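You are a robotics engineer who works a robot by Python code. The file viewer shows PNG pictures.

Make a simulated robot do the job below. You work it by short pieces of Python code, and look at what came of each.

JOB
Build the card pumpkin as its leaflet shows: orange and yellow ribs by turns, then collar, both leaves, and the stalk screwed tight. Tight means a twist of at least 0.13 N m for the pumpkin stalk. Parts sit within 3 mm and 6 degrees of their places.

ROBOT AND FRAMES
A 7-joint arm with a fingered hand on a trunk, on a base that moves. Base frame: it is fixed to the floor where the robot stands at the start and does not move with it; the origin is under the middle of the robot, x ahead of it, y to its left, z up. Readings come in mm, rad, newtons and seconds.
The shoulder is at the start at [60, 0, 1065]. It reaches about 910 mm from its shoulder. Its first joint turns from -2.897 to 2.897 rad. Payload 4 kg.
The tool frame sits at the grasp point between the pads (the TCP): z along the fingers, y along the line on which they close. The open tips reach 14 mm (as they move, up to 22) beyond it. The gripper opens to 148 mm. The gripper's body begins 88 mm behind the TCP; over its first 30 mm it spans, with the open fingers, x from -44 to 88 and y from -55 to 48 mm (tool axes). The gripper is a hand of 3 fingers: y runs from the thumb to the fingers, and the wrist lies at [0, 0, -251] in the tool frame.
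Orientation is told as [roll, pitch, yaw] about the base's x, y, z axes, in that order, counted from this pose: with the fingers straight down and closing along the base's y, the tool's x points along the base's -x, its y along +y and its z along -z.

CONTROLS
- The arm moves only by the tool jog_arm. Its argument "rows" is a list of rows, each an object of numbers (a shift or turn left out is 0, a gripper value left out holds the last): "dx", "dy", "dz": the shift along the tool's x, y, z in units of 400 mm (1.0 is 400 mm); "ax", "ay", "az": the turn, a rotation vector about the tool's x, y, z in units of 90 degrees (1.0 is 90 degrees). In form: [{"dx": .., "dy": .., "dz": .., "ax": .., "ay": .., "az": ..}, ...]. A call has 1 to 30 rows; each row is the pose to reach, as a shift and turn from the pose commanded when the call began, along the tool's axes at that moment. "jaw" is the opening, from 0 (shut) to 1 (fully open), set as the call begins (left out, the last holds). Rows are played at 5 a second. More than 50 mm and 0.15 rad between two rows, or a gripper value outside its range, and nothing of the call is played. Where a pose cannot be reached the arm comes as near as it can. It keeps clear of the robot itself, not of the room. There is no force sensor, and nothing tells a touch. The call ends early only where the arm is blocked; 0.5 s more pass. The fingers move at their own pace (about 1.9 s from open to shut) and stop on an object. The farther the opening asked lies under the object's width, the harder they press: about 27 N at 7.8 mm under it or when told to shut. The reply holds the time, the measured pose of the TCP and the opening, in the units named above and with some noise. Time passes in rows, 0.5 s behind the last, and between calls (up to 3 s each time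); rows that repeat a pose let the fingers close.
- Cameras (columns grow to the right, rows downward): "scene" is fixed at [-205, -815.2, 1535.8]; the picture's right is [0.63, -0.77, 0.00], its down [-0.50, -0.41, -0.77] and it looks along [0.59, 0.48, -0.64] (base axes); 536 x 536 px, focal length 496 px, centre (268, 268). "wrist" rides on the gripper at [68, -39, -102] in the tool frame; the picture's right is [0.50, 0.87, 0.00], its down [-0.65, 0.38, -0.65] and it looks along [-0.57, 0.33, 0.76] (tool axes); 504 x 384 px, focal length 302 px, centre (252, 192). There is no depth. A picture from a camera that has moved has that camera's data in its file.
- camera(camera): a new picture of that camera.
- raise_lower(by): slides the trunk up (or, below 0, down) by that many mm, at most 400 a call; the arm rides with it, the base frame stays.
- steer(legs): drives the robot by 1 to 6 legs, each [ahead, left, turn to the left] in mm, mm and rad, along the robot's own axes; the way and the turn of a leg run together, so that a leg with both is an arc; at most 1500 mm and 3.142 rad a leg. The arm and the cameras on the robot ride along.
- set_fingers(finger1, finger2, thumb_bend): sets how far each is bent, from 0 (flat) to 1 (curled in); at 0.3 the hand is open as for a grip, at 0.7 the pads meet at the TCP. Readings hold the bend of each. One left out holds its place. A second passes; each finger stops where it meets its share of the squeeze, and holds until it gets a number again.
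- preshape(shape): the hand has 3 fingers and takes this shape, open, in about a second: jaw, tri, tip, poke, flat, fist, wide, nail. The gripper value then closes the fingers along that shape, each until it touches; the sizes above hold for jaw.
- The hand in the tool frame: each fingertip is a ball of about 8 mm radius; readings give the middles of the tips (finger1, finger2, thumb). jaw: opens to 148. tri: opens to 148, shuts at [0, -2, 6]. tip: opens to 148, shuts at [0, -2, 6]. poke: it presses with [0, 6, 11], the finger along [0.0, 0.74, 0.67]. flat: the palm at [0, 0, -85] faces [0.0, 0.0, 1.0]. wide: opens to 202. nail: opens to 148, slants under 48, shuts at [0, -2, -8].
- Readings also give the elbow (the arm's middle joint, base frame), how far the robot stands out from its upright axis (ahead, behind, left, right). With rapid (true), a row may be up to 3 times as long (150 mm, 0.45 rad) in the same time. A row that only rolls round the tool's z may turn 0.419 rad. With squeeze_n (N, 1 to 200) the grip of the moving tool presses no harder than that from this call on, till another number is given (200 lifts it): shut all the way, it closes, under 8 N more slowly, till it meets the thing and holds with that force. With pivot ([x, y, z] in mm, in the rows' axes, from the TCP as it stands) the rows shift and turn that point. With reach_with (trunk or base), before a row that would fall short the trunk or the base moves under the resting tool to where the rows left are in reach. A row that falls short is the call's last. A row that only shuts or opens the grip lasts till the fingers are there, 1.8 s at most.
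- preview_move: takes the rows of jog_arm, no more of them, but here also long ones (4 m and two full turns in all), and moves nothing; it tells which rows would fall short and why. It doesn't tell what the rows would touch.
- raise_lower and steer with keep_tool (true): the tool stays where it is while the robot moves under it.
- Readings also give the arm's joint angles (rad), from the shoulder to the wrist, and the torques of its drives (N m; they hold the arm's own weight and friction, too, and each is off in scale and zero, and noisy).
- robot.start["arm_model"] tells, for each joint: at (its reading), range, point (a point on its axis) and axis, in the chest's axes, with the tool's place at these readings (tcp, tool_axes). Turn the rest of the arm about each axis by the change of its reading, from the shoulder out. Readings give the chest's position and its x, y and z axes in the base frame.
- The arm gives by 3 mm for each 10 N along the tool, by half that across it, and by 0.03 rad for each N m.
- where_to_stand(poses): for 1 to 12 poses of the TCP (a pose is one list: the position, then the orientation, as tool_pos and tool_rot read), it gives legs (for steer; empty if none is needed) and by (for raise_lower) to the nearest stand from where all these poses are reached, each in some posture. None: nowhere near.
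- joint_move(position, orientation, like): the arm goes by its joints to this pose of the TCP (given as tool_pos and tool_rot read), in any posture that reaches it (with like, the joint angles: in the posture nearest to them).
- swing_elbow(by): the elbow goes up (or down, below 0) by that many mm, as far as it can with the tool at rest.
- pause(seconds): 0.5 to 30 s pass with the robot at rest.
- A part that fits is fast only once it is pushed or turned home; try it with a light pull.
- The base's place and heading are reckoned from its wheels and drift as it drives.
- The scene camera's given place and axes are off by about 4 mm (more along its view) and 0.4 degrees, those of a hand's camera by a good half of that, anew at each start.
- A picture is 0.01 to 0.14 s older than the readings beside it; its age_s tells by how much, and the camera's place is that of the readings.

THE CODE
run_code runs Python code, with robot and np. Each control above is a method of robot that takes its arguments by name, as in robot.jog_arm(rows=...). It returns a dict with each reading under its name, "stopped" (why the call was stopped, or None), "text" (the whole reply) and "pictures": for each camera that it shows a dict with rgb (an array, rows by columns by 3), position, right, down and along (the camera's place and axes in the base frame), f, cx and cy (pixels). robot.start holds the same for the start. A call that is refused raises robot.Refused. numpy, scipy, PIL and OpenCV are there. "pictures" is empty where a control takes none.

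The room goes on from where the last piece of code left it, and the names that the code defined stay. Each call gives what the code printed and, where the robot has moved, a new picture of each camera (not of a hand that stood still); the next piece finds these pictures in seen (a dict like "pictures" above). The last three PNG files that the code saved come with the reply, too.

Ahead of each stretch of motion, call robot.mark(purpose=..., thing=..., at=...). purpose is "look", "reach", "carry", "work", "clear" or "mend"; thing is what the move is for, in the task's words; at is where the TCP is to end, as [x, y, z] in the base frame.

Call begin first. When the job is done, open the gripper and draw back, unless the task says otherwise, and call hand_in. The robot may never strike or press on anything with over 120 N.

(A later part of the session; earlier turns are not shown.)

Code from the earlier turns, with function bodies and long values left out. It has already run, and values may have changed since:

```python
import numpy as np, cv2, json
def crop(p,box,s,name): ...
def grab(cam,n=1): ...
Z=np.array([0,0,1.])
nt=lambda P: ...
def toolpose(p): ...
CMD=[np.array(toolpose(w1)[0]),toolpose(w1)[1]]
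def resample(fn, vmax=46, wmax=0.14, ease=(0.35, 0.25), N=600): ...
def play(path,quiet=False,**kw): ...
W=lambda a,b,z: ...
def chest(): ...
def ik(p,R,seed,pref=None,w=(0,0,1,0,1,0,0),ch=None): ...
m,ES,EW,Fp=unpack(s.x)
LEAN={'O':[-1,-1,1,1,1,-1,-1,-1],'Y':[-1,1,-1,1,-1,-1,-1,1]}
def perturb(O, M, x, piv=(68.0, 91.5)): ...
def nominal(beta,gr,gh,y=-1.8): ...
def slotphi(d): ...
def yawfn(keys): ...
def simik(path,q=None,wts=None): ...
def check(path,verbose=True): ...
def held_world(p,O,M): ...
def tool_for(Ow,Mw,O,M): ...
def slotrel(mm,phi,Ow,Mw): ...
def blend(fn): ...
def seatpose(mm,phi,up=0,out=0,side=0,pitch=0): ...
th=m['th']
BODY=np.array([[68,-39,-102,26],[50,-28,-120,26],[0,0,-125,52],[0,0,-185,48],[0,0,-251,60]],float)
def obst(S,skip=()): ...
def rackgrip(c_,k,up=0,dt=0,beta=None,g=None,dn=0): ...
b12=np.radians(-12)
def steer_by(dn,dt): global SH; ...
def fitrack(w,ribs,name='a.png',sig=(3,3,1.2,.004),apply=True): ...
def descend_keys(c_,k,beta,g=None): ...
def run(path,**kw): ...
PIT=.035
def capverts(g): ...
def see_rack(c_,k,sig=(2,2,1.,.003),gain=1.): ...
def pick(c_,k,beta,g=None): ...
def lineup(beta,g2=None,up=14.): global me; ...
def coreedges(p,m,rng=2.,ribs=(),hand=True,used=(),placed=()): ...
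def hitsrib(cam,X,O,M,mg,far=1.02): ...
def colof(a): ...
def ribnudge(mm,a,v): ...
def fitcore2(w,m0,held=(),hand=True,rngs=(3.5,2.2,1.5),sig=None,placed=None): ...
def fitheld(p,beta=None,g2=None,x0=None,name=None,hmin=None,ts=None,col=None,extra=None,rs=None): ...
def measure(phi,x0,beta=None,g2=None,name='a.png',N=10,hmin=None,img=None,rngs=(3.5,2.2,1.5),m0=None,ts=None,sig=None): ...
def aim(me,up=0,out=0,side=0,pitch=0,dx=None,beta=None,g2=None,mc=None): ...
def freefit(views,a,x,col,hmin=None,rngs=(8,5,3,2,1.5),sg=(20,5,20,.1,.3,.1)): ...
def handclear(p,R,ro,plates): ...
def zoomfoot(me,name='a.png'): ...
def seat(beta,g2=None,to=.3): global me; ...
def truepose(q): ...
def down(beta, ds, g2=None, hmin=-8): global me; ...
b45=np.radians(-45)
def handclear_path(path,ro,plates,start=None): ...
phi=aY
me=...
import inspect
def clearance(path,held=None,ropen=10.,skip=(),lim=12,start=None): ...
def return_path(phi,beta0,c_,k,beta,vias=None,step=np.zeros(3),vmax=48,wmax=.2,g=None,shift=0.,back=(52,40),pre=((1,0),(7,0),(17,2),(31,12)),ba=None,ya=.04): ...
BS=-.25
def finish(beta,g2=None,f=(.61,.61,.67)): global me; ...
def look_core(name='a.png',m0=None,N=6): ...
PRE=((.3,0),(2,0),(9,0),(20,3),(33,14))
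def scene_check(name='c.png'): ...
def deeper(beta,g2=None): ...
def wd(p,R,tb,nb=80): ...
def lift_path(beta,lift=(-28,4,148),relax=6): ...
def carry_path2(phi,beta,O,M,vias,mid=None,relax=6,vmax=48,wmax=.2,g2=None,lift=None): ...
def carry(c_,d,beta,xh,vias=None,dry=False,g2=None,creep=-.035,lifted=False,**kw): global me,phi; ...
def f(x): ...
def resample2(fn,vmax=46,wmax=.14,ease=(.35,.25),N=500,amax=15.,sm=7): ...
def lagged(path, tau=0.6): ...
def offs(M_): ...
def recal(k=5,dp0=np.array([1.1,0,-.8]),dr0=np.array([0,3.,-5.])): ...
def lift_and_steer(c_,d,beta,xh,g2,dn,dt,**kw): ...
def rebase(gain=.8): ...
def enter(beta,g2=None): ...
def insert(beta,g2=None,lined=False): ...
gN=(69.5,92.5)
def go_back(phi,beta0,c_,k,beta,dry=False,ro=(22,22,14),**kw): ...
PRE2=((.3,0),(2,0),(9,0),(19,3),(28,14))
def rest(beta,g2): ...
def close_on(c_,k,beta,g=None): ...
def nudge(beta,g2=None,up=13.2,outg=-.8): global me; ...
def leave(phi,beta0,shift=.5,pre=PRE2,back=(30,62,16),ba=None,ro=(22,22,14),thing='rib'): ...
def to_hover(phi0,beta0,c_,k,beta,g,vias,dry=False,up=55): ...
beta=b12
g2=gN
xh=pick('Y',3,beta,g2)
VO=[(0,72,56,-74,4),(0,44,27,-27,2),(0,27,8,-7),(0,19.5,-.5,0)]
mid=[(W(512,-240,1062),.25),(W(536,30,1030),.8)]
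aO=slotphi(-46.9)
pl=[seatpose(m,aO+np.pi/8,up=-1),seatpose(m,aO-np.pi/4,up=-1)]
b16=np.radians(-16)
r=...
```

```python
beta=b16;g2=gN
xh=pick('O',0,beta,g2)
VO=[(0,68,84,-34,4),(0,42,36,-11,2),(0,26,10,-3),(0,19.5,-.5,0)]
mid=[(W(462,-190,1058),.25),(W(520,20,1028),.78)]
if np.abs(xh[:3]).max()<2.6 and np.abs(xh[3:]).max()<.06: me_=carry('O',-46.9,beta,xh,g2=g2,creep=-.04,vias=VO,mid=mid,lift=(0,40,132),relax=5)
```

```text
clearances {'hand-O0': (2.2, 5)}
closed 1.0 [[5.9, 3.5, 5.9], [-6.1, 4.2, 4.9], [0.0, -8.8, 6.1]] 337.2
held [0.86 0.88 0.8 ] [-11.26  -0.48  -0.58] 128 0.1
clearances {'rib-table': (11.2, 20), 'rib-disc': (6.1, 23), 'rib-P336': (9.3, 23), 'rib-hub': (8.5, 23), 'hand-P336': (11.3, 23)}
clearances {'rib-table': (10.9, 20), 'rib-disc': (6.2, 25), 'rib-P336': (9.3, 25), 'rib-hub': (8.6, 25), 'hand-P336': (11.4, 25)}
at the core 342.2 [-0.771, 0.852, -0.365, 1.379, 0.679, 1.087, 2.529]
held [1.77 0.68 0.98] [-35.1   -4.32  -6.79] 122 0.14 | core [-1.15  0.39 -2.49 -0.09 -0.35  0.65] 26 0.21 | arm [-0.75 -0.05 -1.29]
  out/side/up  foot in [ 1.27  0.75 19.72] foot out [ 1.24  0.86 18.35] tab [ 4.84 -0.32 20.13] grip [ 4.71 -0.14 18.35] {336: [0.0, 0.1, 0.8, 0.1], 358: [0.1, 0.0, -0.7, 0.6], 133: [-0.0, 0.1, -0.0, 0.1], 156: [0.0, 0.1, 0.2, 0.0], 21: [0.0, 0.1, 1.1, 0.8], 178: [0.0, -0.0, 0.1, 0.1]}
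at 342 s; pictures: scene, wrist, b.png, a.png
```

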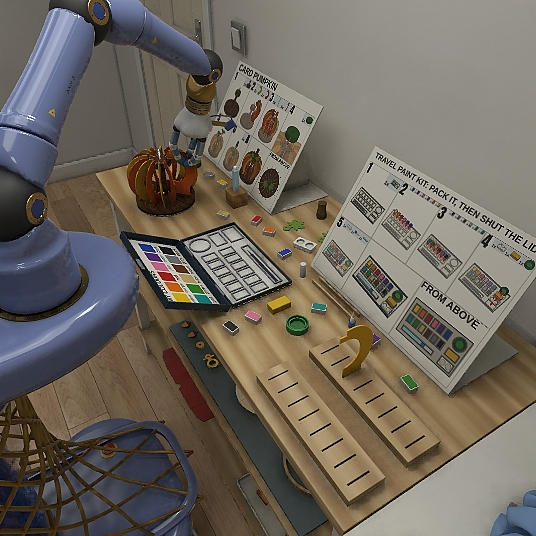

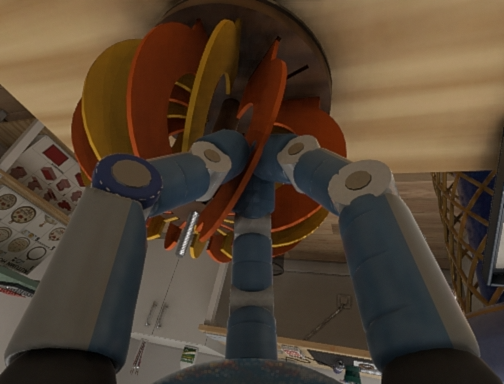

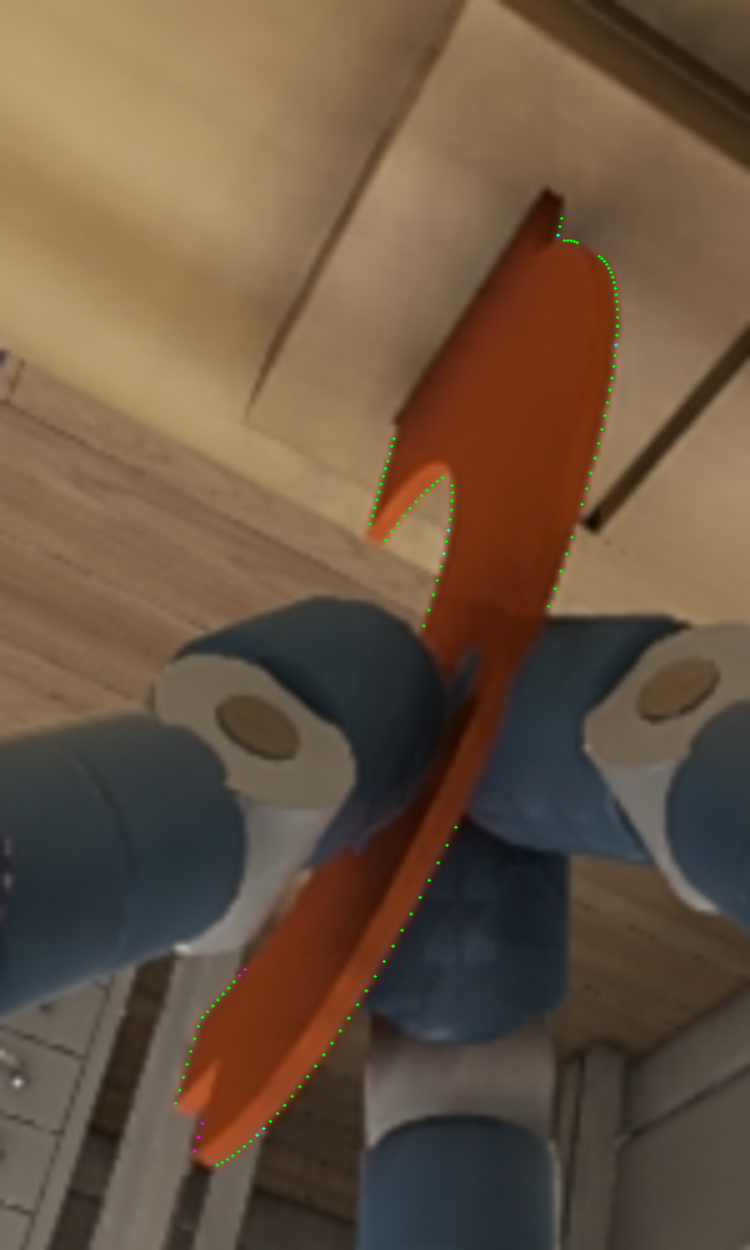

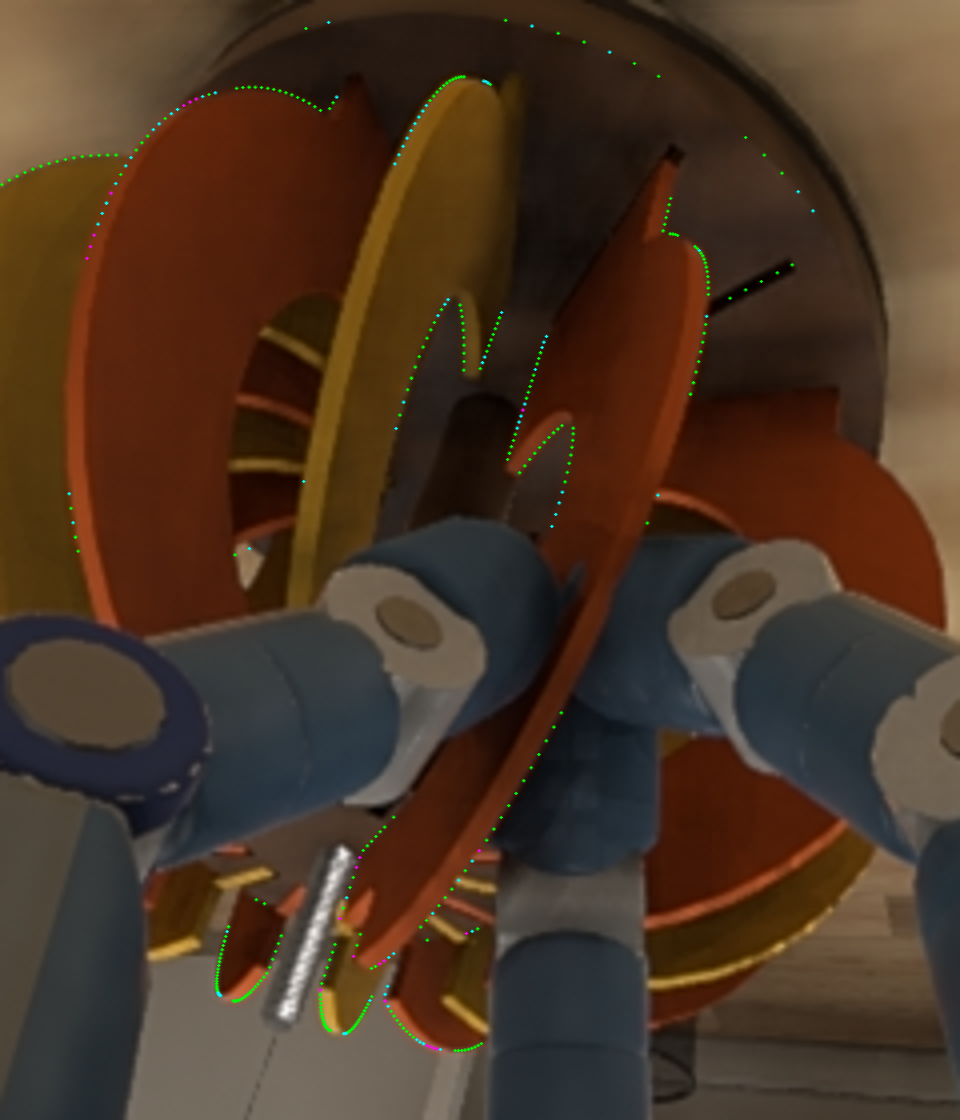

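```python
finish.__defaults__=(None,(.63,.635,.67))
print(insert(beta,g2))
```

```text
held [1.91 0.73 1.04] [-35.86  -2.81  -5.68] 114 0.11 | core [-0.78 -0.66 -2.73  0.21 -1.26 -0.33] 26 0.22 | arm [-0.29 -1.56 -1.51]
  out/side/up  foot in [-0.53 -0.33 14.95] foot out [-0.55 -0.15 13.59] tab [ 3.02 -0.41 15.36] grip [ 2.89 -0.16 13.6 ] {336: [0.1, 0.1, 0.9, 0.1], 358: [0.1, 0.0, -0.6, 0.7], 133: [-0.0, 0.0, 0.0, 0.1], 156: [0.0, 0.1, 0.2, 0.1], 21: [0.0, 0.1, 1.2, 0.8], 178: [-0.0, 0.1, 0.4, 0.1]}
held [2.05 0.79 1.14] [-36.62  -0.91  -6.22] 117 0.11 | core [ 0.39 -0.86 -4.26  0.03 -1.22  0.01] 25 0.18 | arm [ 0.35 -0.86 -1.05]
  out/side/up  foot in [-2.   -0.44 14.74] foot out [-2.02 -0.25 13.31] tab [ 1.75 -0.45 15.17] grip [ 1.61 -0.22 13.31] {336: [0.0, 0.0, 0.8, 0.0], 358: [0.0, 0.0, -0.7, 0.6], 133: [-0.0, 0.0, 0.0, 0.1], 156: [0.0, 0.1, 0.1, 0.1], 21: [0.0, 0.1, 1.1, 0.8], 178: [-0.0, 0.0, 0.3, 0.1]}
held [2.08 0.75 0.9 ] [-40.76   0.96  -4.38] 107 0.12 | core [-0.65  1.63 -3.41 -0.12  0.21 -0.39] 39 0.11 | arm [ 0.24  1.88 -1.79]
  out/side/up  foot in [-0.9  -0.26 10.12] foot out [-0.92 -0.01  8.65] tab [ 2.94  0.21 10.56] grip [2.8  0.51 8.65] {336: [0.1, 0.1, 0.9, 0.1], 156: [0.0, 0.1, 0.2, 0.2], 133: [-0.0, 0.0, 0.1, 0.2], 358: [-0.0, 0.1, -0.5, 0.9], 21: [0.0, 0.1, 1.3, 0.9], 178: [0.0, 0.0, 0.4, 0.2]}
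force [-0.16  0.   -0.71]
held [2.   0.72 0.95] [-36.66   1.71  -9.47] 110 0.1 | core [-0.51  0.79 -0.71  0.89 -1.61 -1.2 ] 39 0.18 | arm [-0.08  0.61 -0.44]
  out/side/up  foot in [-0.89 -0.47  7.11] foot out [-0.92 -0.5   5.59] tab [ 3.07 -0.51  7.56] grip [ 2.92 -0.55  5.6 ] {336: [0.1, 0.2, 1.0, 0.3], 133: [-0.0, 0.0, 0.0, 0.2], 156: [0.0, 0.2, 0.3, 0.2], 358: [-0.0, 0.2, -0.4, 1.1], 21: [0.0, 0.1, 1.2, 1.0], 178: [-0.0, 0.1, 0.4, 0.2]}
force [ 0.23 -0.14  0.47]
force [-0.32  0.22 -0.41]
held [1.99 0.7  0.88] [-38.23  -1.41  -5.06] 99 0.12 | core [-0.51 -0.05 -2.79  1.18  0.79 -1.31] 42 0.12 | arm [ 0.1  -0.23 -0.  ]
  out/side/up  foot in [-0.54 -0.17 -0.27] foot out [-0.54  0.01 -0.35] tab [-0.33 -0.39 -0.25] grip [-0.34 -0.15 -0.35] {336: [0.1, 0.2, 0.9, 0.2], 156: [0.0, 0.2, 0.2, 0.2], 133: [-0.0, 0.0, 0.1, 0.2], 358: [-0.1, 0.2, -0.5, 1.1], 21: [0.0, 0.1, 1.3, 1.0], 178: [-0.0, 0.1, 0.4, 0.2]}
[[12.7, 7.6, 5.6], [-14.4, 7.8, 6.4], [-0.6, -12.8, 6.0]] [0.67, 0.66, 0.67]
{336: [0.1, 0.3, 0.9, 0.4], 313: [-0.2, -0.0, -0.2, 0.4], 133: [-0.0, 0.1, -0.0, 0.2], 156: [0.0, 0.2, 0.3, 0.2], 358: [-0.0, 0.2, -0.5, 1.3], 21: [0.0, 0.1, 1.2, 1.1]} [-1.48  0.37 -0.    0.86  0.   -0.  ]
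True
at 348 s; pictures: scene, wrist, a.png
```

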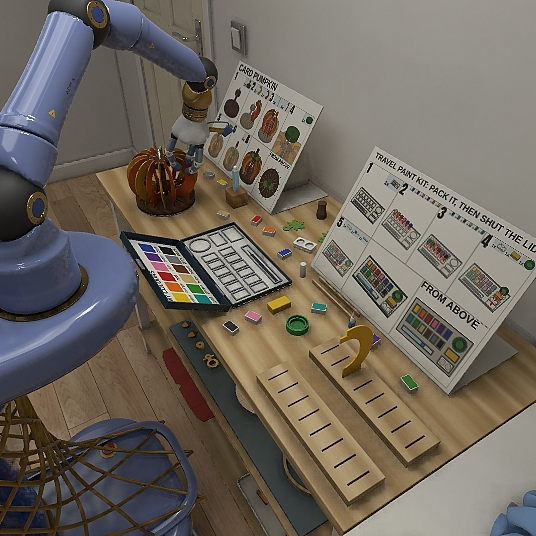

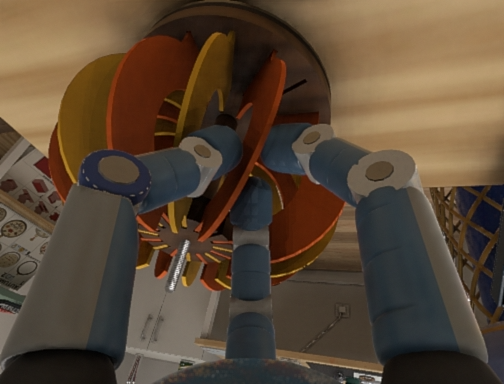

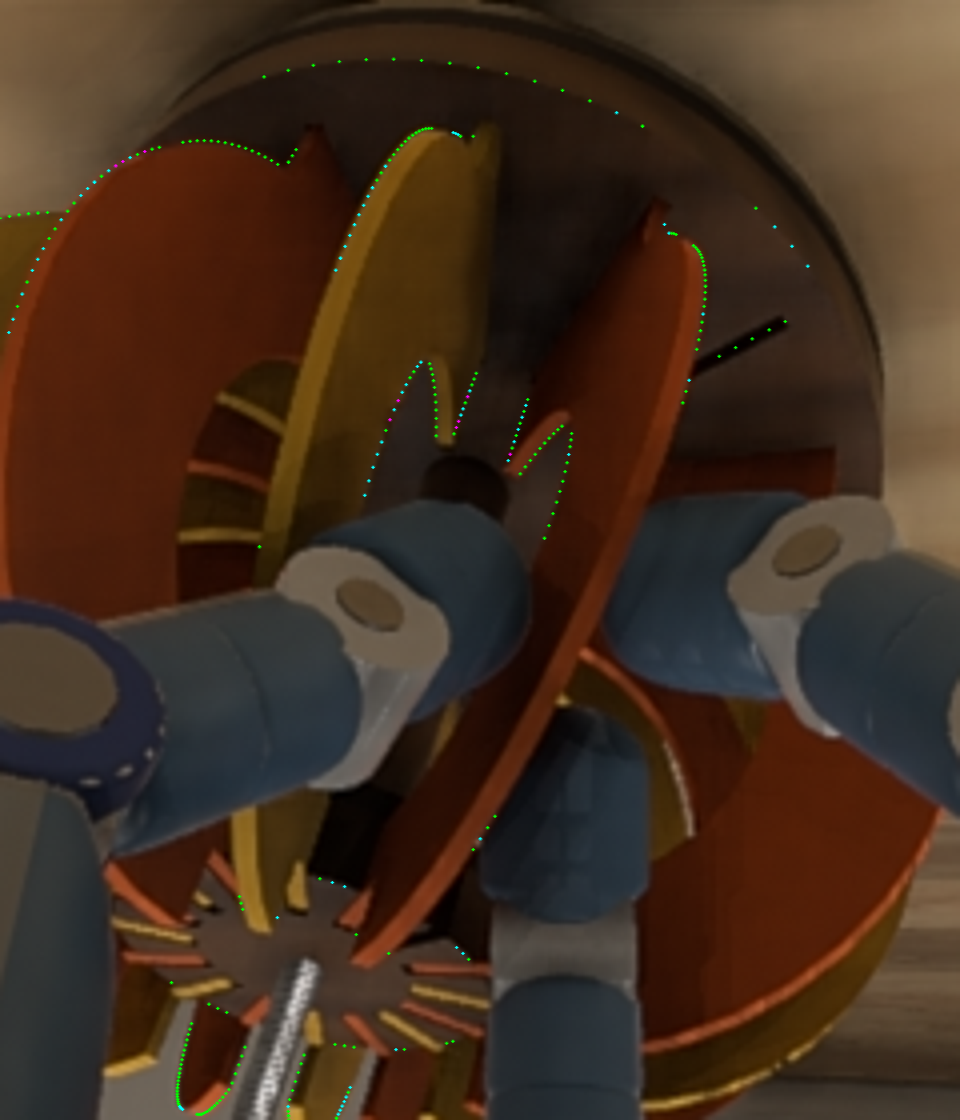

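```python
print(BODY)
cp0,cR0=chest();gL=(71.5,95.5);aL=slotphi(-69.4)
for b in (-45,-42):
  bL=np.radians(b)
  for nb,tb in ((20,-300),(45,-300),(55,-320),(45,-260)):
    ch=(cp0+W(nb-20,tb+101.6,0),cR0);out=[]
    for up in (0,55,140):
        p,R=rackgrip('Y',2,up,beta=bL+(np.radians(10) if up>100 else 0),g=gL);q,e=ik(p,R,np.array([.1,.9,-.5,1.1,.3,1.7,.9]),pref=[0,0,-.5,0,0,0,0],w=(0,0,30,0,0,0,0),ch=ch);out.append((q.round(2).tolist(),round(e,1)))
    On,Mn=nominal(bL,*gL);p,R=tool_for(*seatpose(m,aL,up=10),On,Mn);q,e=ik(p,R,np.array([-.7,.8,-.3,1.4,.8,1.,2.5]),pref=[0,0,-.4,0,0,0,0],w=(0,0,30,0,0,0,0),ch=ch)
    print(b,nb,tb,out,'put',q.round(2),round(e,1))
p,R=rackgrip('Y',2,0,beta=b45,g=gL);clearance([(p,R)],start=(p+Z*55,R),lim=60)
```

```text
[[  68.  -39. -102.   26.]
 [  50.  -28. -120.   26.]
 [   0.    0. -125.   52.]
 [   0.    0. -185.   48.]
 [   0.    0. -251.   60.]]
-45 20 -300 [([0.06, 1.34, -0.5, 0.68, 0.23, 1.94, 1.19], np.float64(0.0)), ([0.06, 1.24, -0.49, 0.7, 0.19, 2.01, 1.17], np.float64(0.3)), ([0.02, 0.96, -0.5, 0.91, 0.17, 1.91, 1.14], np.float64(0.0))] put [-0.87  1.1  -0.4   1.13  1.33  1.12  2.76] 0.0
-45 45 -300 [([0.01, 1.23, -0.5, 0.94, 0.21, 1.8, 1.16], np.float64(0.0)), ([0.01, 1.13, -0.5, 0.95, 0.17, 1.88, 1.14], np.float64(0.0)), ([-0.01, 0.87, -0.5, 1.1, 0.14, 1.82, 1.13], np.float64(0.0))] put [-0.92  1.04 -0.4   1.25  1.36  1.08  2.7 ] 0.0
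-45 55 -320 [([-0.04, 1.18, -0.5, 1.05, 0.22, 1.75, 1.17], np.float64(0.0)), ([-0.04, 1.08, -0.5, 1.06, 0.18, 1.83, 1.17], np.float64(0.0)), ([-0.06, 0.82, -0.5, 1.19, 0.14, 1.79, 1.16], np.float64(0.0))] put [-0.95  1.06 -0.4   1.22  1.36  1.06  2.74] 0.0
-45 45 -260 [([0.1, 1.27, -0.5, 0.84, 0.17, 1.83, 1.11], np.float64(0.0)), ([0.09, 1.17, -0.5, 0.86, 0.14, 1.91, 1.09], np.float64(0.0)), ([0.07, 0.91, -0.5, 1.02, 0.11, 1.84, 1.07], np.float64(0.0))] put [-0.89  0.98 -0.4   1.4   1.36  1.09  2.59] 0.0
-42 20 -300 [([0.04, 1.27, -0.5, 0.8, 0.24, 1.84, 1.17], np.float64(0.0)), ([0.04, 1.18, -0.5, 0.8, 0.2, 1.92, 1.16], np.float64(0.0)), ([0.01, 0.91, -0.5, 0.99, 0.17, 1.84, 1.14], np.float64(0.0))] put [-0.89  1.09 -0.4   1.11  1.26  1.1   2.81] 0.0
-42 45 -300 [([-0.0, 1.18, -0.5, 1.02, 0.21, 1.73, 1.15], np.float64(0.0)), ([-0.0, 1.08, -0.5, 1.02, 0.17, 1.81, 1.14], np.float64(0.0)), ([-0.02, 0.82, -0.5, 1.16, 0.14, 1.76, 1.13], np.float64(0.0))] put [-0.93  1.03 -0.4   1.24  1.29  1.06  2.76] 0.0
-42 55 -320 [([-0.05, 1.13, -0.5, 1.12, 0.22, 1.68, 1.17], np.float64(0.0)), ([-0.05, 1.04, -0.5, 1.12, 0.18, 1.77, 1.16], np.float64(0.0)), ([-0.07, 0.77, -0.5, 1.25, 0.14, 1.72, 1.16], np.float64(0.0))] put [-0.97  1.05 -0.4   1.2   1.29  1.04  2.81] 0.0
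-42 45 -260 [([0.08, 1.21, -0.5, 0.94, 0.18, 1.75, 1.1], np.float64(0.0)), ([0.08, 1.12, -0.5, 0.94, 0.14, 1.83, 1.09], np.float64(0.0)), ([0.06, 0.86, -0.5, 1.09, 0.12, 1.77, 1.07], np.float64(0.0))] put [-0.9   0.96 -0.4   1.38  1.3   1.06  2.65] 0.0
clearances {'hand-lfT': (16.9, 1), 'hand-Y2': (-5.1, 1)}
at 348 s; pictures: none, as the robot has not moved
```

```python
bL=np.radians(-43);gL=(71.5,96.)
b14=np.radians(-14)
r=leave(phi,beta,shift=0.,pre=PRE,back=(46,60,0),ba=b14,ro=(20,19.5,13.5),thing='orange rib')
if r:
    cl=clearance([(CMD[0]+W(15,-198,0),CMD[1])],ropen=22,lim=40)
    if min([v[0] for v in cl.values()]+[99])>20:
        robot.mark(purpose='reach',thing='yellow rib',at=rackgrip('Y',2,beta=bL,g=gL)[0].tolist())
        steer_by(15,-198);rebase()
        path=to_hover(phi,b14,'Y',2,bL,gL,[(W(530,-140,990),.55),(W(528,-340,985),.1,2)],dry=True)
        print(np.array(simik(path)).round(2)[::3])
```

```text
clearances {'hand-P268': (2.4, 1), 'hand-P336': (0.4, 1), 'hand-P313': (0.3, 1)}
clearances {'hand-P313': (3.4, 1)}
clearances {}
t 351.7 stopped None pos [526.8, -162.3, 979.2] rot [0.0, -0.244, 1.984] w 15.1 q [-0.754, 0.846, -0.428, 1.251, 0.585, 1.236, 2.599] chest [-67.3, -294.9, 1135.0]
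base [  35.48 -301.39    0.  ] -0.332
rebase [ 1.12 -4.27 -0.95] [ 0.09 -4.02 -2.4 ] [-0.32 -0.14 -7.47] [-0.47  1.33 -5.1 ]
clearances {}
13 rows: every row is in reach | sim end [ 0.05  1.12 -0.4   0.92  0.12  1.87  1.2 ]
NOT RUN
[[-0.73  0.82 -0.42  1.29  0.59  1.24  2.53]
 [-0.49  0.77 -0.37  1.39  0.53  1.4   2.07]
 [-0.26  0.85 -0.37  1.31  0.37  1.61  1.65]
 [-0.06  1.   -0.39  1.1   0.19  1.78  1.32]
 [ 0.05  1.12 -0.4   0.92  0.12  1.87  1.2 ]]
at 352 s; pictures: scene, wrist
```

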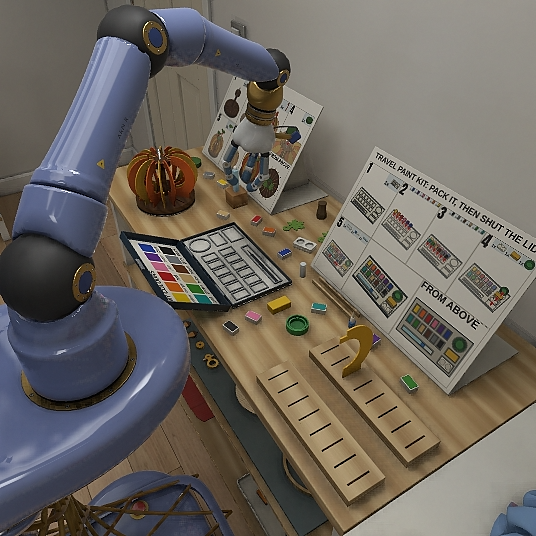

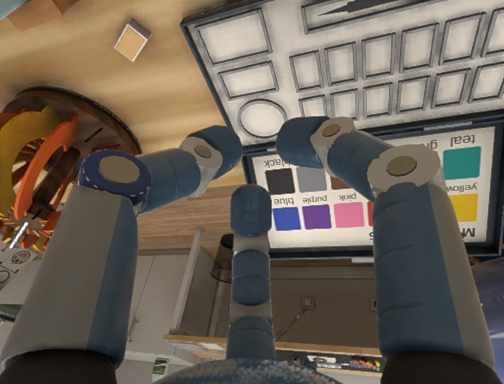

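```python
r=to_hover(phi,b14,'Y',2,bL,gL,[(W(530,-140,990),.55),(W(528,-340,982),.1,2)],up=46)
if isinstance(r,dict):
    w=grab('wrist',6);x=fitrack(w,[('Y',2)],name='c.png',sig=(3,3,1.,.003),apply=False);e_=nt(toolpose(w)[0]-CMD[0]);print('cmd space',x[:3]-e_,e_)
```

```text
clearances {}
at the rack 354.6 [0.058, 1.127, -0.386, 0.927, 0.112, 1.855, 1.208]
rack shift n,t,z [ 1.93 -1.64 -0.47] turn 4.3 leans {('Y', 2): 33.0} [96]
cmd space [4.16 0.19 0.09] [-2.24 -1.82 -0.56]
at 355 s; pictures: scene, wrist, c.png
```

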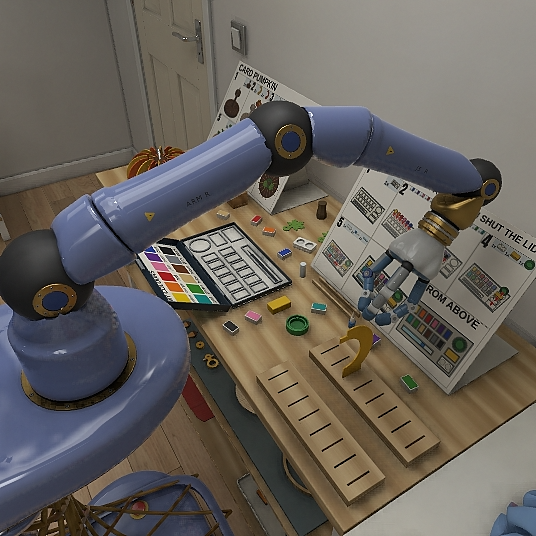

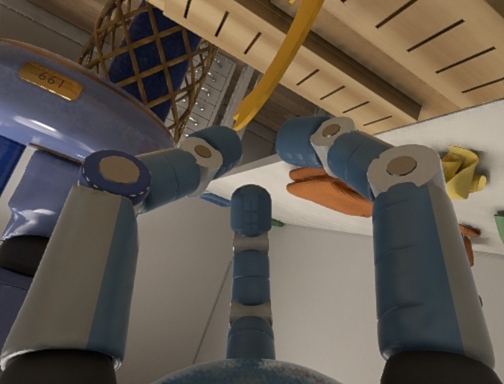

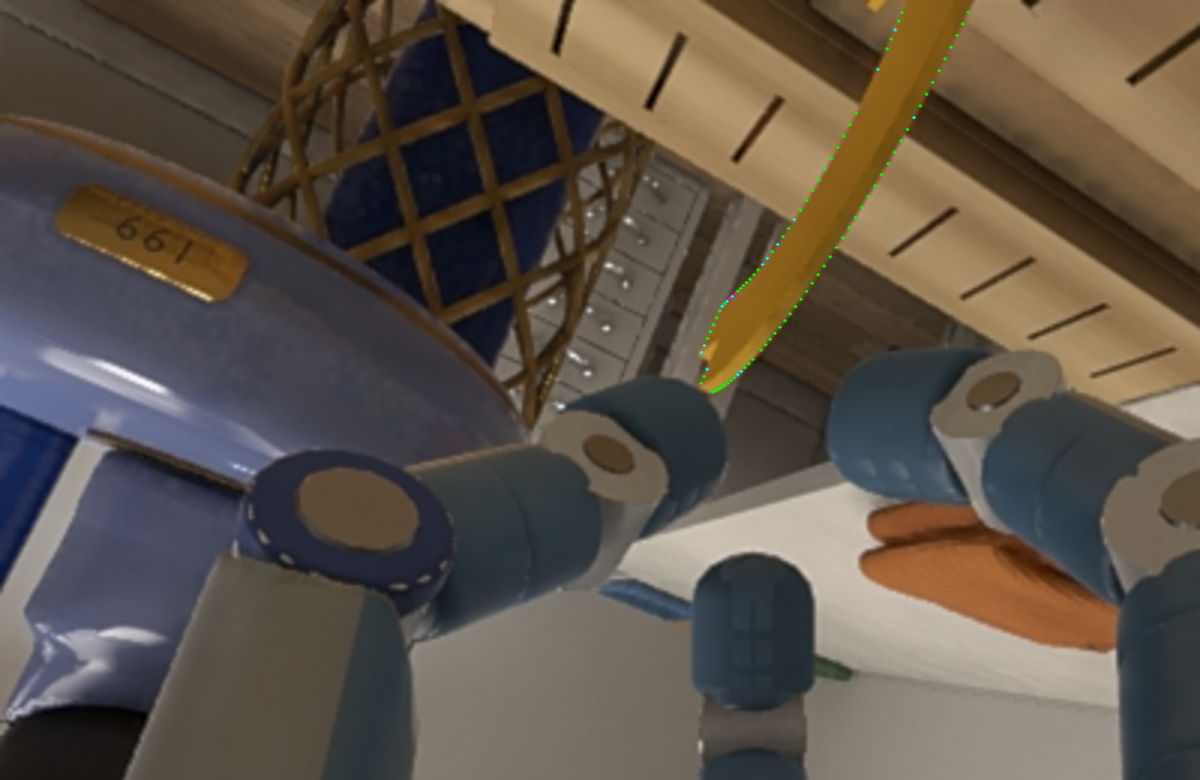

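```python
m['nY']+=3.8;m['t0']+=.2;LEAN['Y'][2]=1.3
beta=bL;g2=gL
path=resample(blend(yawfn([(CMD[0],th,beta)]+descend_keys('Y',2,beta,g2))),vmax=18,ease=(.5,.25));cl=clearance(path,ropen=19,lim=25)
if check(path) and cl.get(('hand','lfT'),(99,))[0]>10:
    r=run(path+[path[-1]],jaw=22/148)
    w=grab('wrist',8);x,O,M,E,rr=fitheld(w,beta,g2,name='b.png',hmin=1,col='Y',x0=np.array([0,1.5,0,-.03,0,0]));print('rib in hand frame',x[:3],x[3:]*1e3,len(rr),round(np.median(np.abs(rr)),2))
```

```text
clearances {'hand-Y2': (3.9, 4), 'hand-lfT': (22.5, 5)}
5 rows: every row is in reach | sim end [ 0.07  1.22 -0.37  0.88  0.13  1.8   1.22]
rib in hand frame [-3.33  2.52 -0.57] [-31.91  -4.16   3.71] 97 0.13
at 356 s; pictures: scene, wrist, b.png
```

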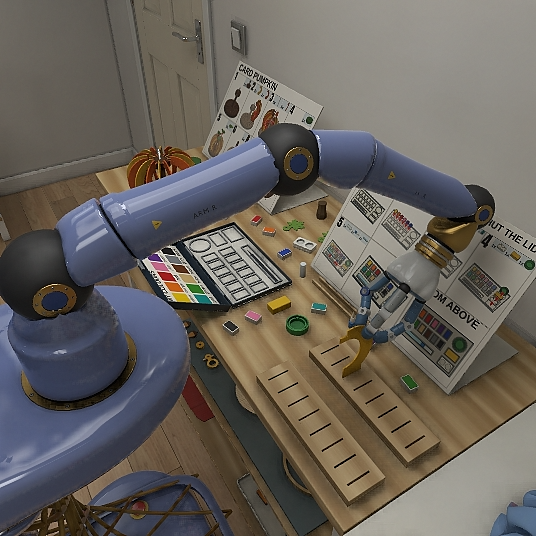

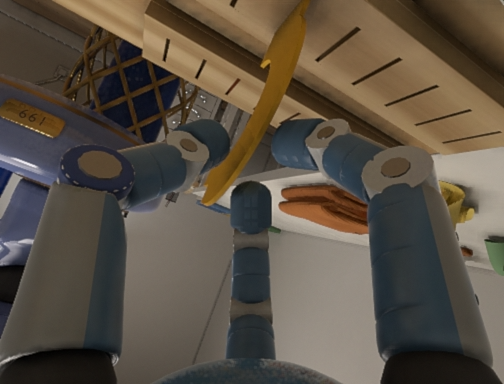

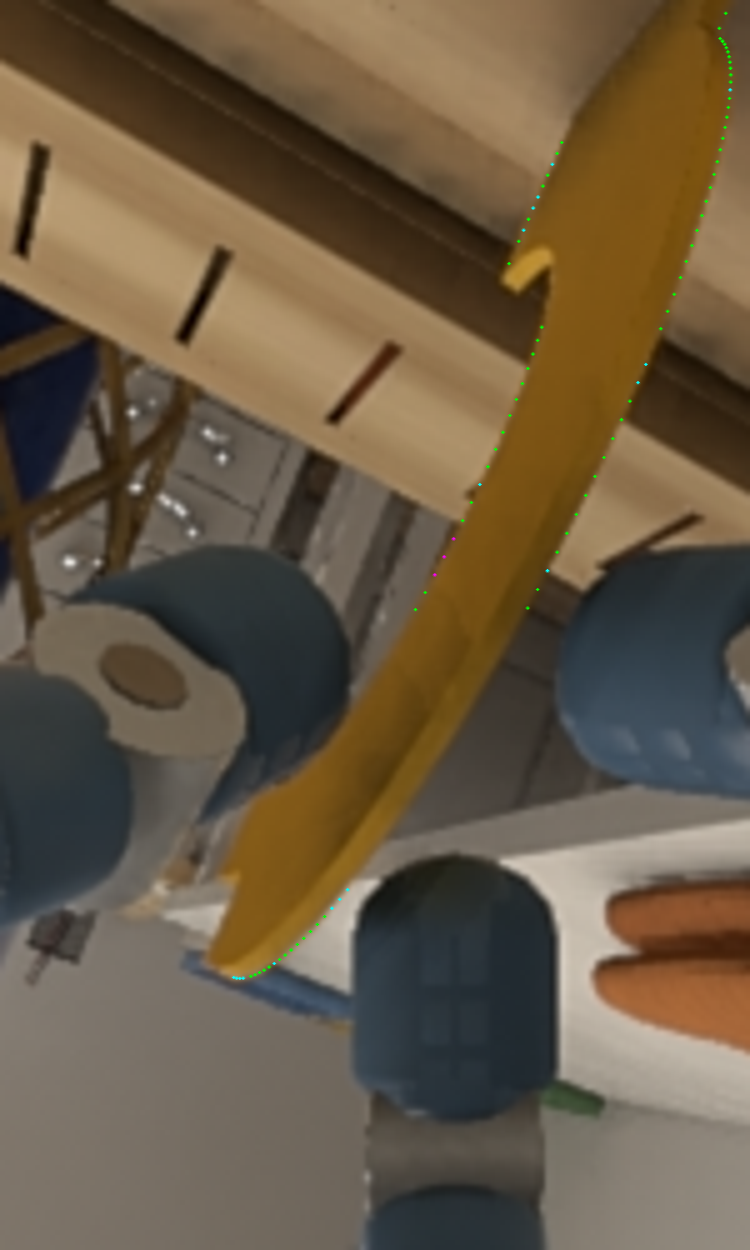

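```python
m['nY']-=3.0;m['zr']-=.3
r=close_on('Y',2,beta,g2)
w=grab('wrist',8);xh,O,M,E,rr=fitheld(w,beta,g2,name='b.png',hmin=1,col='Y');print('held',xh[:3],xh[3:]*1e3,len(rr),round(np.median(np.abs(rr)),2))
```

```text
closed 2.4 [[7.9, 4.7, 8.0], [-7.3, 4.5, 6.5], [-0.9, -10.6, 7.4]] 356.9
held [-0.6   0.87 -0.32] [-12.62  -0.2   -3.85] 102 0.12
at 357 s; pictures: scene, wrist, b.png
```

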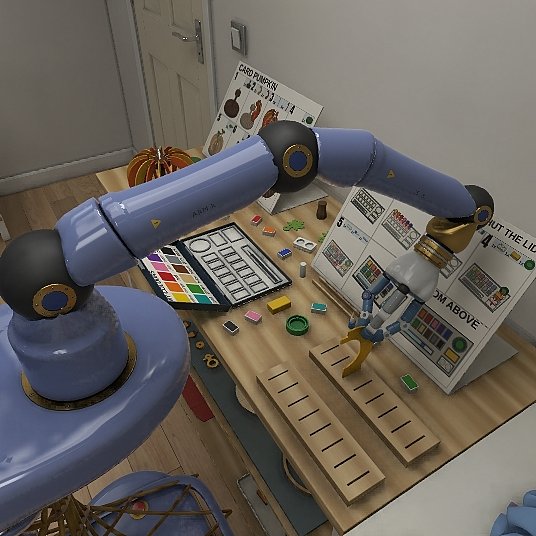

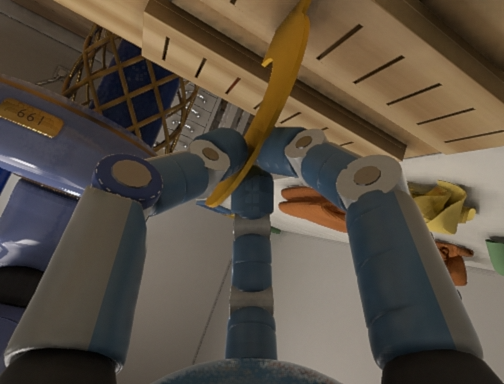

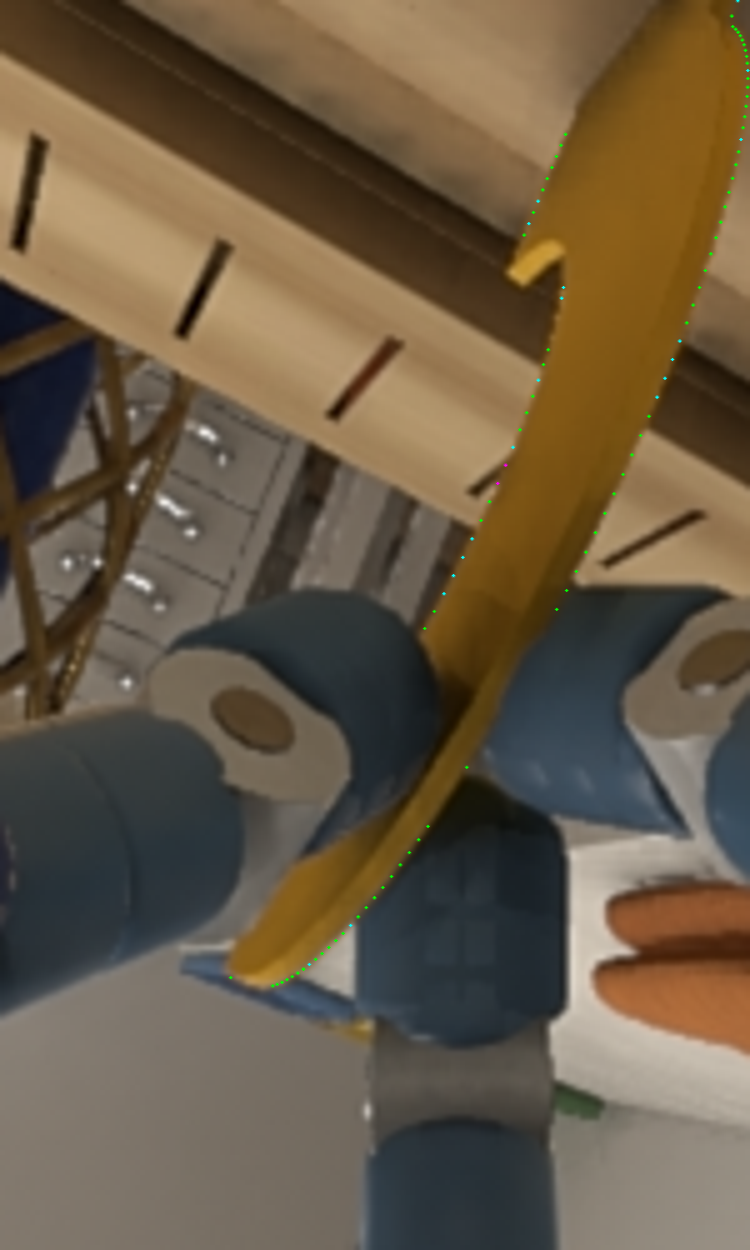

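```python
VO=[(0,56,150,8,3),(0,34,75,2,1),(0,24,36,0)]
mid=[(W(520,-210,1000),.25),(W(520,-20,995),.72)]
me_=carry('Y',-69.4,beta,xh+np.array([0,0,0,0,0,.025]),g2=g2,creep=-.025,vias=VO,mid=mid,lift=(-12,30,95),relax=4,dry=True)
print(np.array([nt(p) for p,_ in me_]).round());print(np.array(simik(me_)).round(2)[::4])
```

```text
clearances {'rib-table': (-10.7, 21), 'rib-disc': (11.6, 23)}
clearances {'rib-table': (-10.9, 22), 'rib-disc': (11.6, 25)}
23 rows: every row is in reach | sim end [-0.73  0.95 -0.18  1.33  1.18  0.98  2.66]
NOT RUN [('rib', 'table'), ('rib', 'table')] 23
[[ 535. -435.  923.]
 [ 535. -435.  932.]
 [ 535. -435.  947.]
 [ 533. -436.  975.]
 [ 531. -434. 1001.]
 [ 527. -422. 1011.]
 [ 519. -387. 1013.]
 [ 517. -340. 1010.]
 [ 518. -294. 1006.]
 [ 519. -247. 1002.]
 [ 520. -201. 1000.]
 [ 519. -154.  998.]
 [ 518. -108.  998.]
 [ 518.  -61.  996.]
 [ 521.  -15.  995.]
 [ 534.   29.  990.]
 [ 546.   71.  984.]
 [ 544.  101.  978.]
 [ 529.  134.  968.]
 [ 515.  160.  958.]
 [ 506.  180.  952.]
 [ 500.  194.  948.]
 [ 497.  201.  946.]]
[[ 0.07  1.2  -0.37  0.91  0.12  1.8   1.22]
 [ 0.04  1.03 -0.4   0.99  0.1   1.85  1.19]
 [-0.16  0.89 -0.36  1.22  0.29  1.77  1.52]
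 [-0.36  0.85 -0.31  1.32  0.66  1.61  2.06]
 [-0.57  0.85 -0.28  1.38  1.03  1.19  2.59]
 [-0.71  0.93 -0.2   1.35  1.16  1.01  2.65]]
at 357 s; pictures: scene, wrist
```

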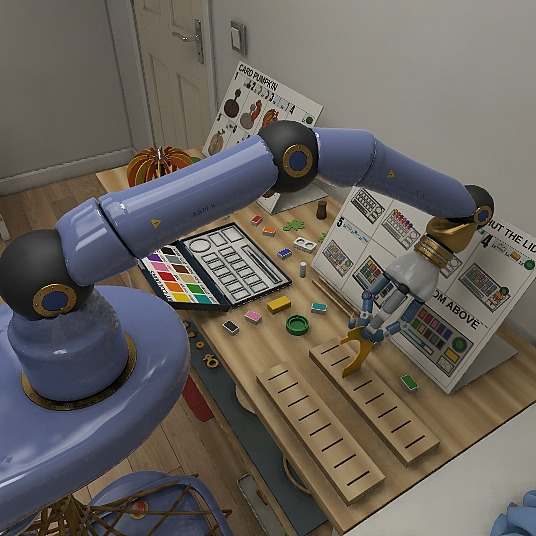

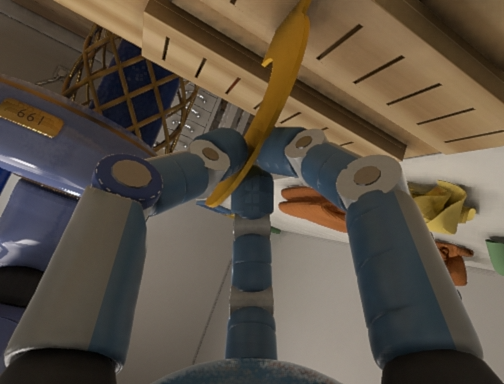

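```python
VO=[(0,68,150,0,3),(0,52,78,1,1),(0,27,34,0)]
mid=[(W(530,-210,1003),.25),(W(535,-20,1000),.72)]
me_=carry('Y',-69.4,beta,xh+np.array([0,0,0,0,0,.025]),g2=g2,creep=-.025,vias=VO,mid=mid,lift=(-6,30,90),relax=4)
```

```text
clearances {'rib-table': (1.9, 21)}
clearances {'rib-table': (1.0, 22)}
NOT RUN [('rib', 'table'), ('rib', 'table')] 23
at 357 s; pictures: scene, wrist
```

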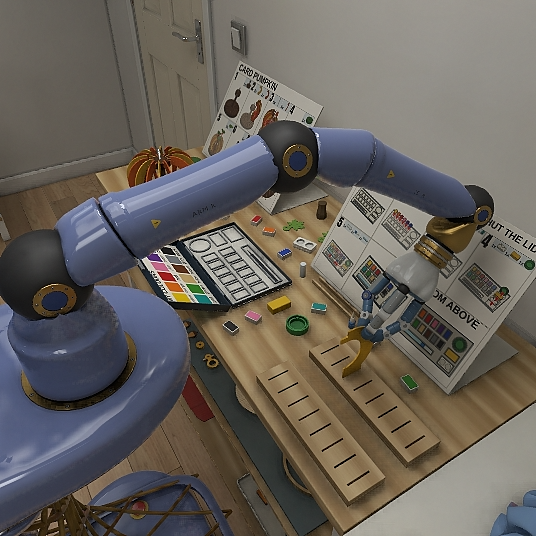

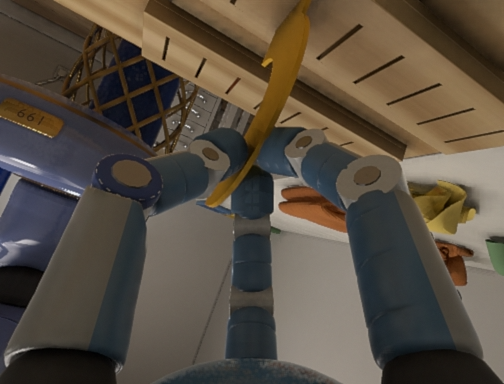

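```python
exec(inspect.getsource(obst).replace("+60*(np.hypot(S[:,0]-c0[0],S[:,1]-c0[1])<130)","+60*(np.hypot(S[:,0]-c0[0],S[:,1]-c0[1])<130)+30*(np.abs(np.hypot(S[:,0]-c0[0],S[:,1]-c0[1])-155)<25)"))
me_=carry('Y',-69.4,beta,xh+np.array([0,0,0,0,0,.025]),g2=g2,creep=-.025,vias=VO,mid=mid,lift=(-6,30,90),relax=4)
```

```text
clearances {}
clearances {}
at the core 362.1 [-0.74, 0.948, -0.19, 1.321, 1.175, 0.988, 2.677]
held [0.31 1.13 0.39] [-36.57 -20.88  49.89] 98 0.13 | core [ 0.04 -1.51 -7.93  1.79  0.27 -0.92] 18 0.14 | arm [ 0.96 -1.56 -0.06]
  out/side/up  foot in [37.53 -0.35 26.28] foot out [37.49  1.46 25.82] tab [38.72 -0.8  26.43] grip [38.63  1.54 25.84] {21: [0.0, -0.0, 1.2, -0.2], 358: [0.0, 0.0, -0.9, 1.0], 246: [0.0, 0.0, -0.8, 0.3], 133: [-0.2, -0.0, -0.2, 0.1], 313: [-0.1, -0.0, -0.3, -0.1], 88: [-0.0, 0.0, 0.1, 0.3]}
at 362 s; pictures: scene, wrist, a.png
```

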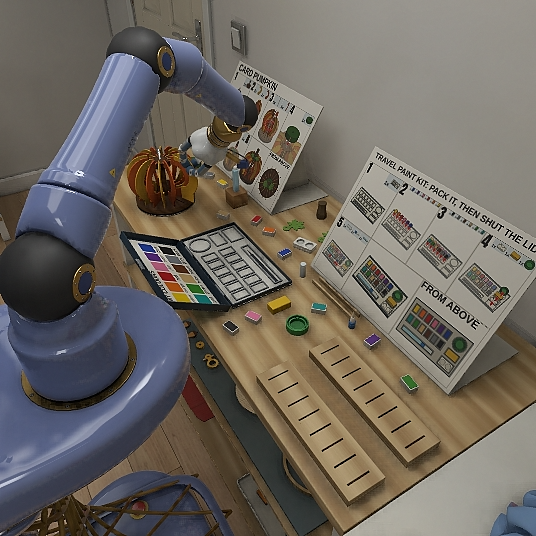

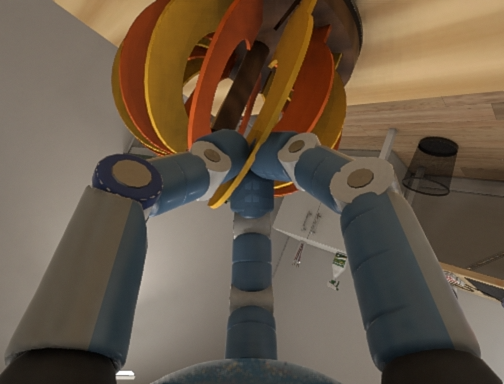

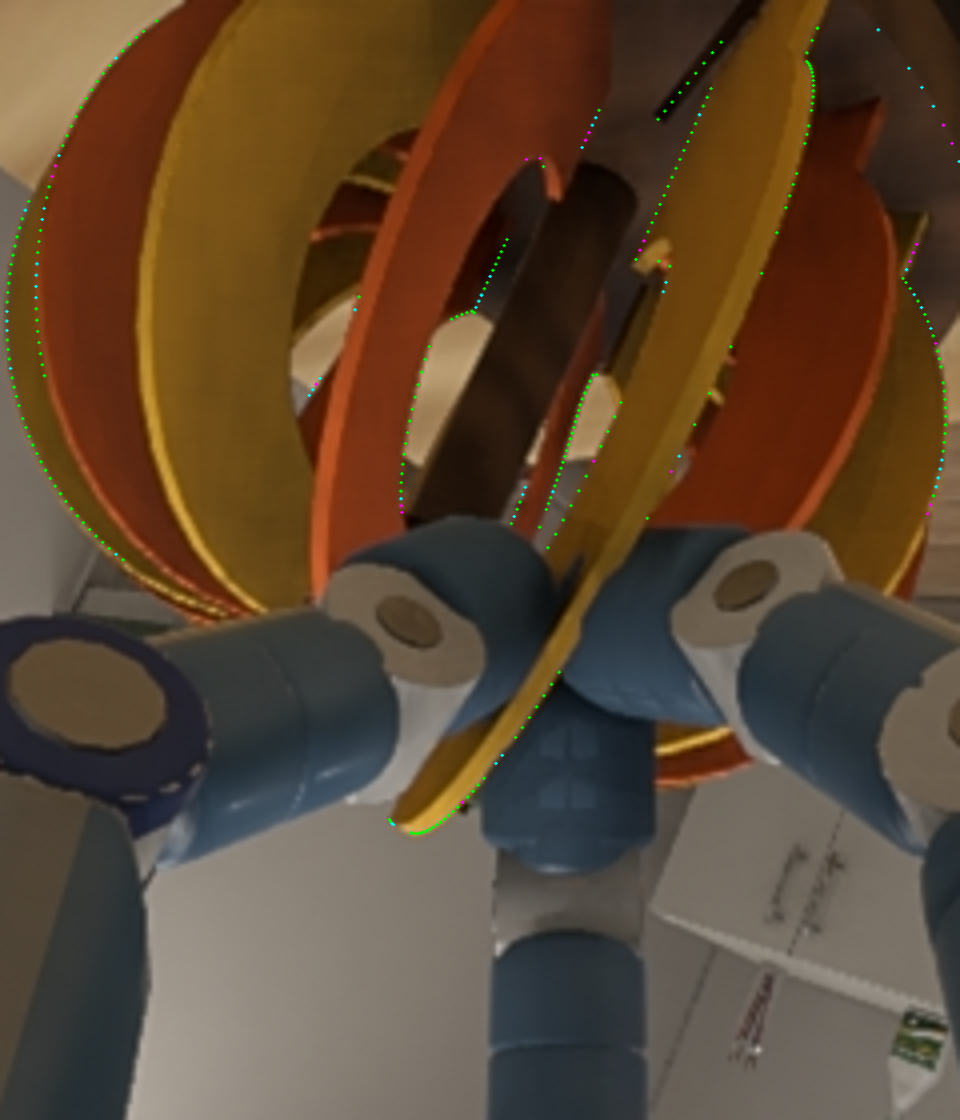

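```python
ks=[aim(me,up=u,out=o,side=BS,pitch=PIT,g2=g2) for u,o in ((24,27),(21,15),(18.5,6),(16.8,1),(16.2,-1.3),(16.2,-1.3))]
cl=clearance(ks,(me['O'],me['M']),ropen=(8.5,8.5,9.5))
if check(ks) and min(v[0] for v in cl.values())>1.5:
    r=play(ks,quiet=True);me=measure(me['phi'],me['x'],beta,g2,m0=me['mc']);me['ph_']=me['phi']+me['mc']['ph']-m['ph']
    me['rel']=slotrel(me['mc'],me['ph_'],*held_world(me['w'],me['O'],me['M']));print(me['rel'])
    q=dict(me['w']);q['rgb']=(255*(q['rgb']/255.)**.6).astype(np.uint8);crop(q,(230,0,350,100),9,'b.png')
```

```text
clearances {'rib-disc': (4.6, 5), 'rib-P268': (7.9, 3), 'rib-P313': (10.2, 5), 'rib-hub': (7.1, 5), 'hand-P268': (10.3, 6)}
6 rows: every row is in reach | sim end [-0.78  0.97 -0.15  1.33  1.24  0.9   2.68]
held [0.46 1.37 0.54] [-25.24 -38.77  43.32] 103 0.22 | core [ 0.87 -1.39 -7.93 -0.48  0.68  0.22] 1 0.77 | arm [ 1.62 -0.35 -2.04]
  out/side/up  foot in [-0.03  1.56 17.15] foot out [-0.03  1.28 16.49] tab [ 1.69  0.19 17.35] grip [ 1.63 -0.13 16.5 ] {313: [-0.2, -0.0, -0.3, 0.1], 21: [-0.0, -0.0, 1.1, -0.5], 358: [0.0, 0.0, -0.8, 0.1], 246: [0.0, 0.0, -1.0, -0.1], 88: [-0.1, -0.0, 0.5, 0.1], 268: [-0.0, -0.1, 0.7, 0.2]}
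[[-0.03  1.56 17.15]
 [-0.03  1.28 16.49]
 [ 1.69  0.19 17.35]
 [ 1.69  0.11 17.18]
 [ 1.63 -0.13 16.5 ]]
at 364 s; pictures: scene, wrist, a.png, b.png
```

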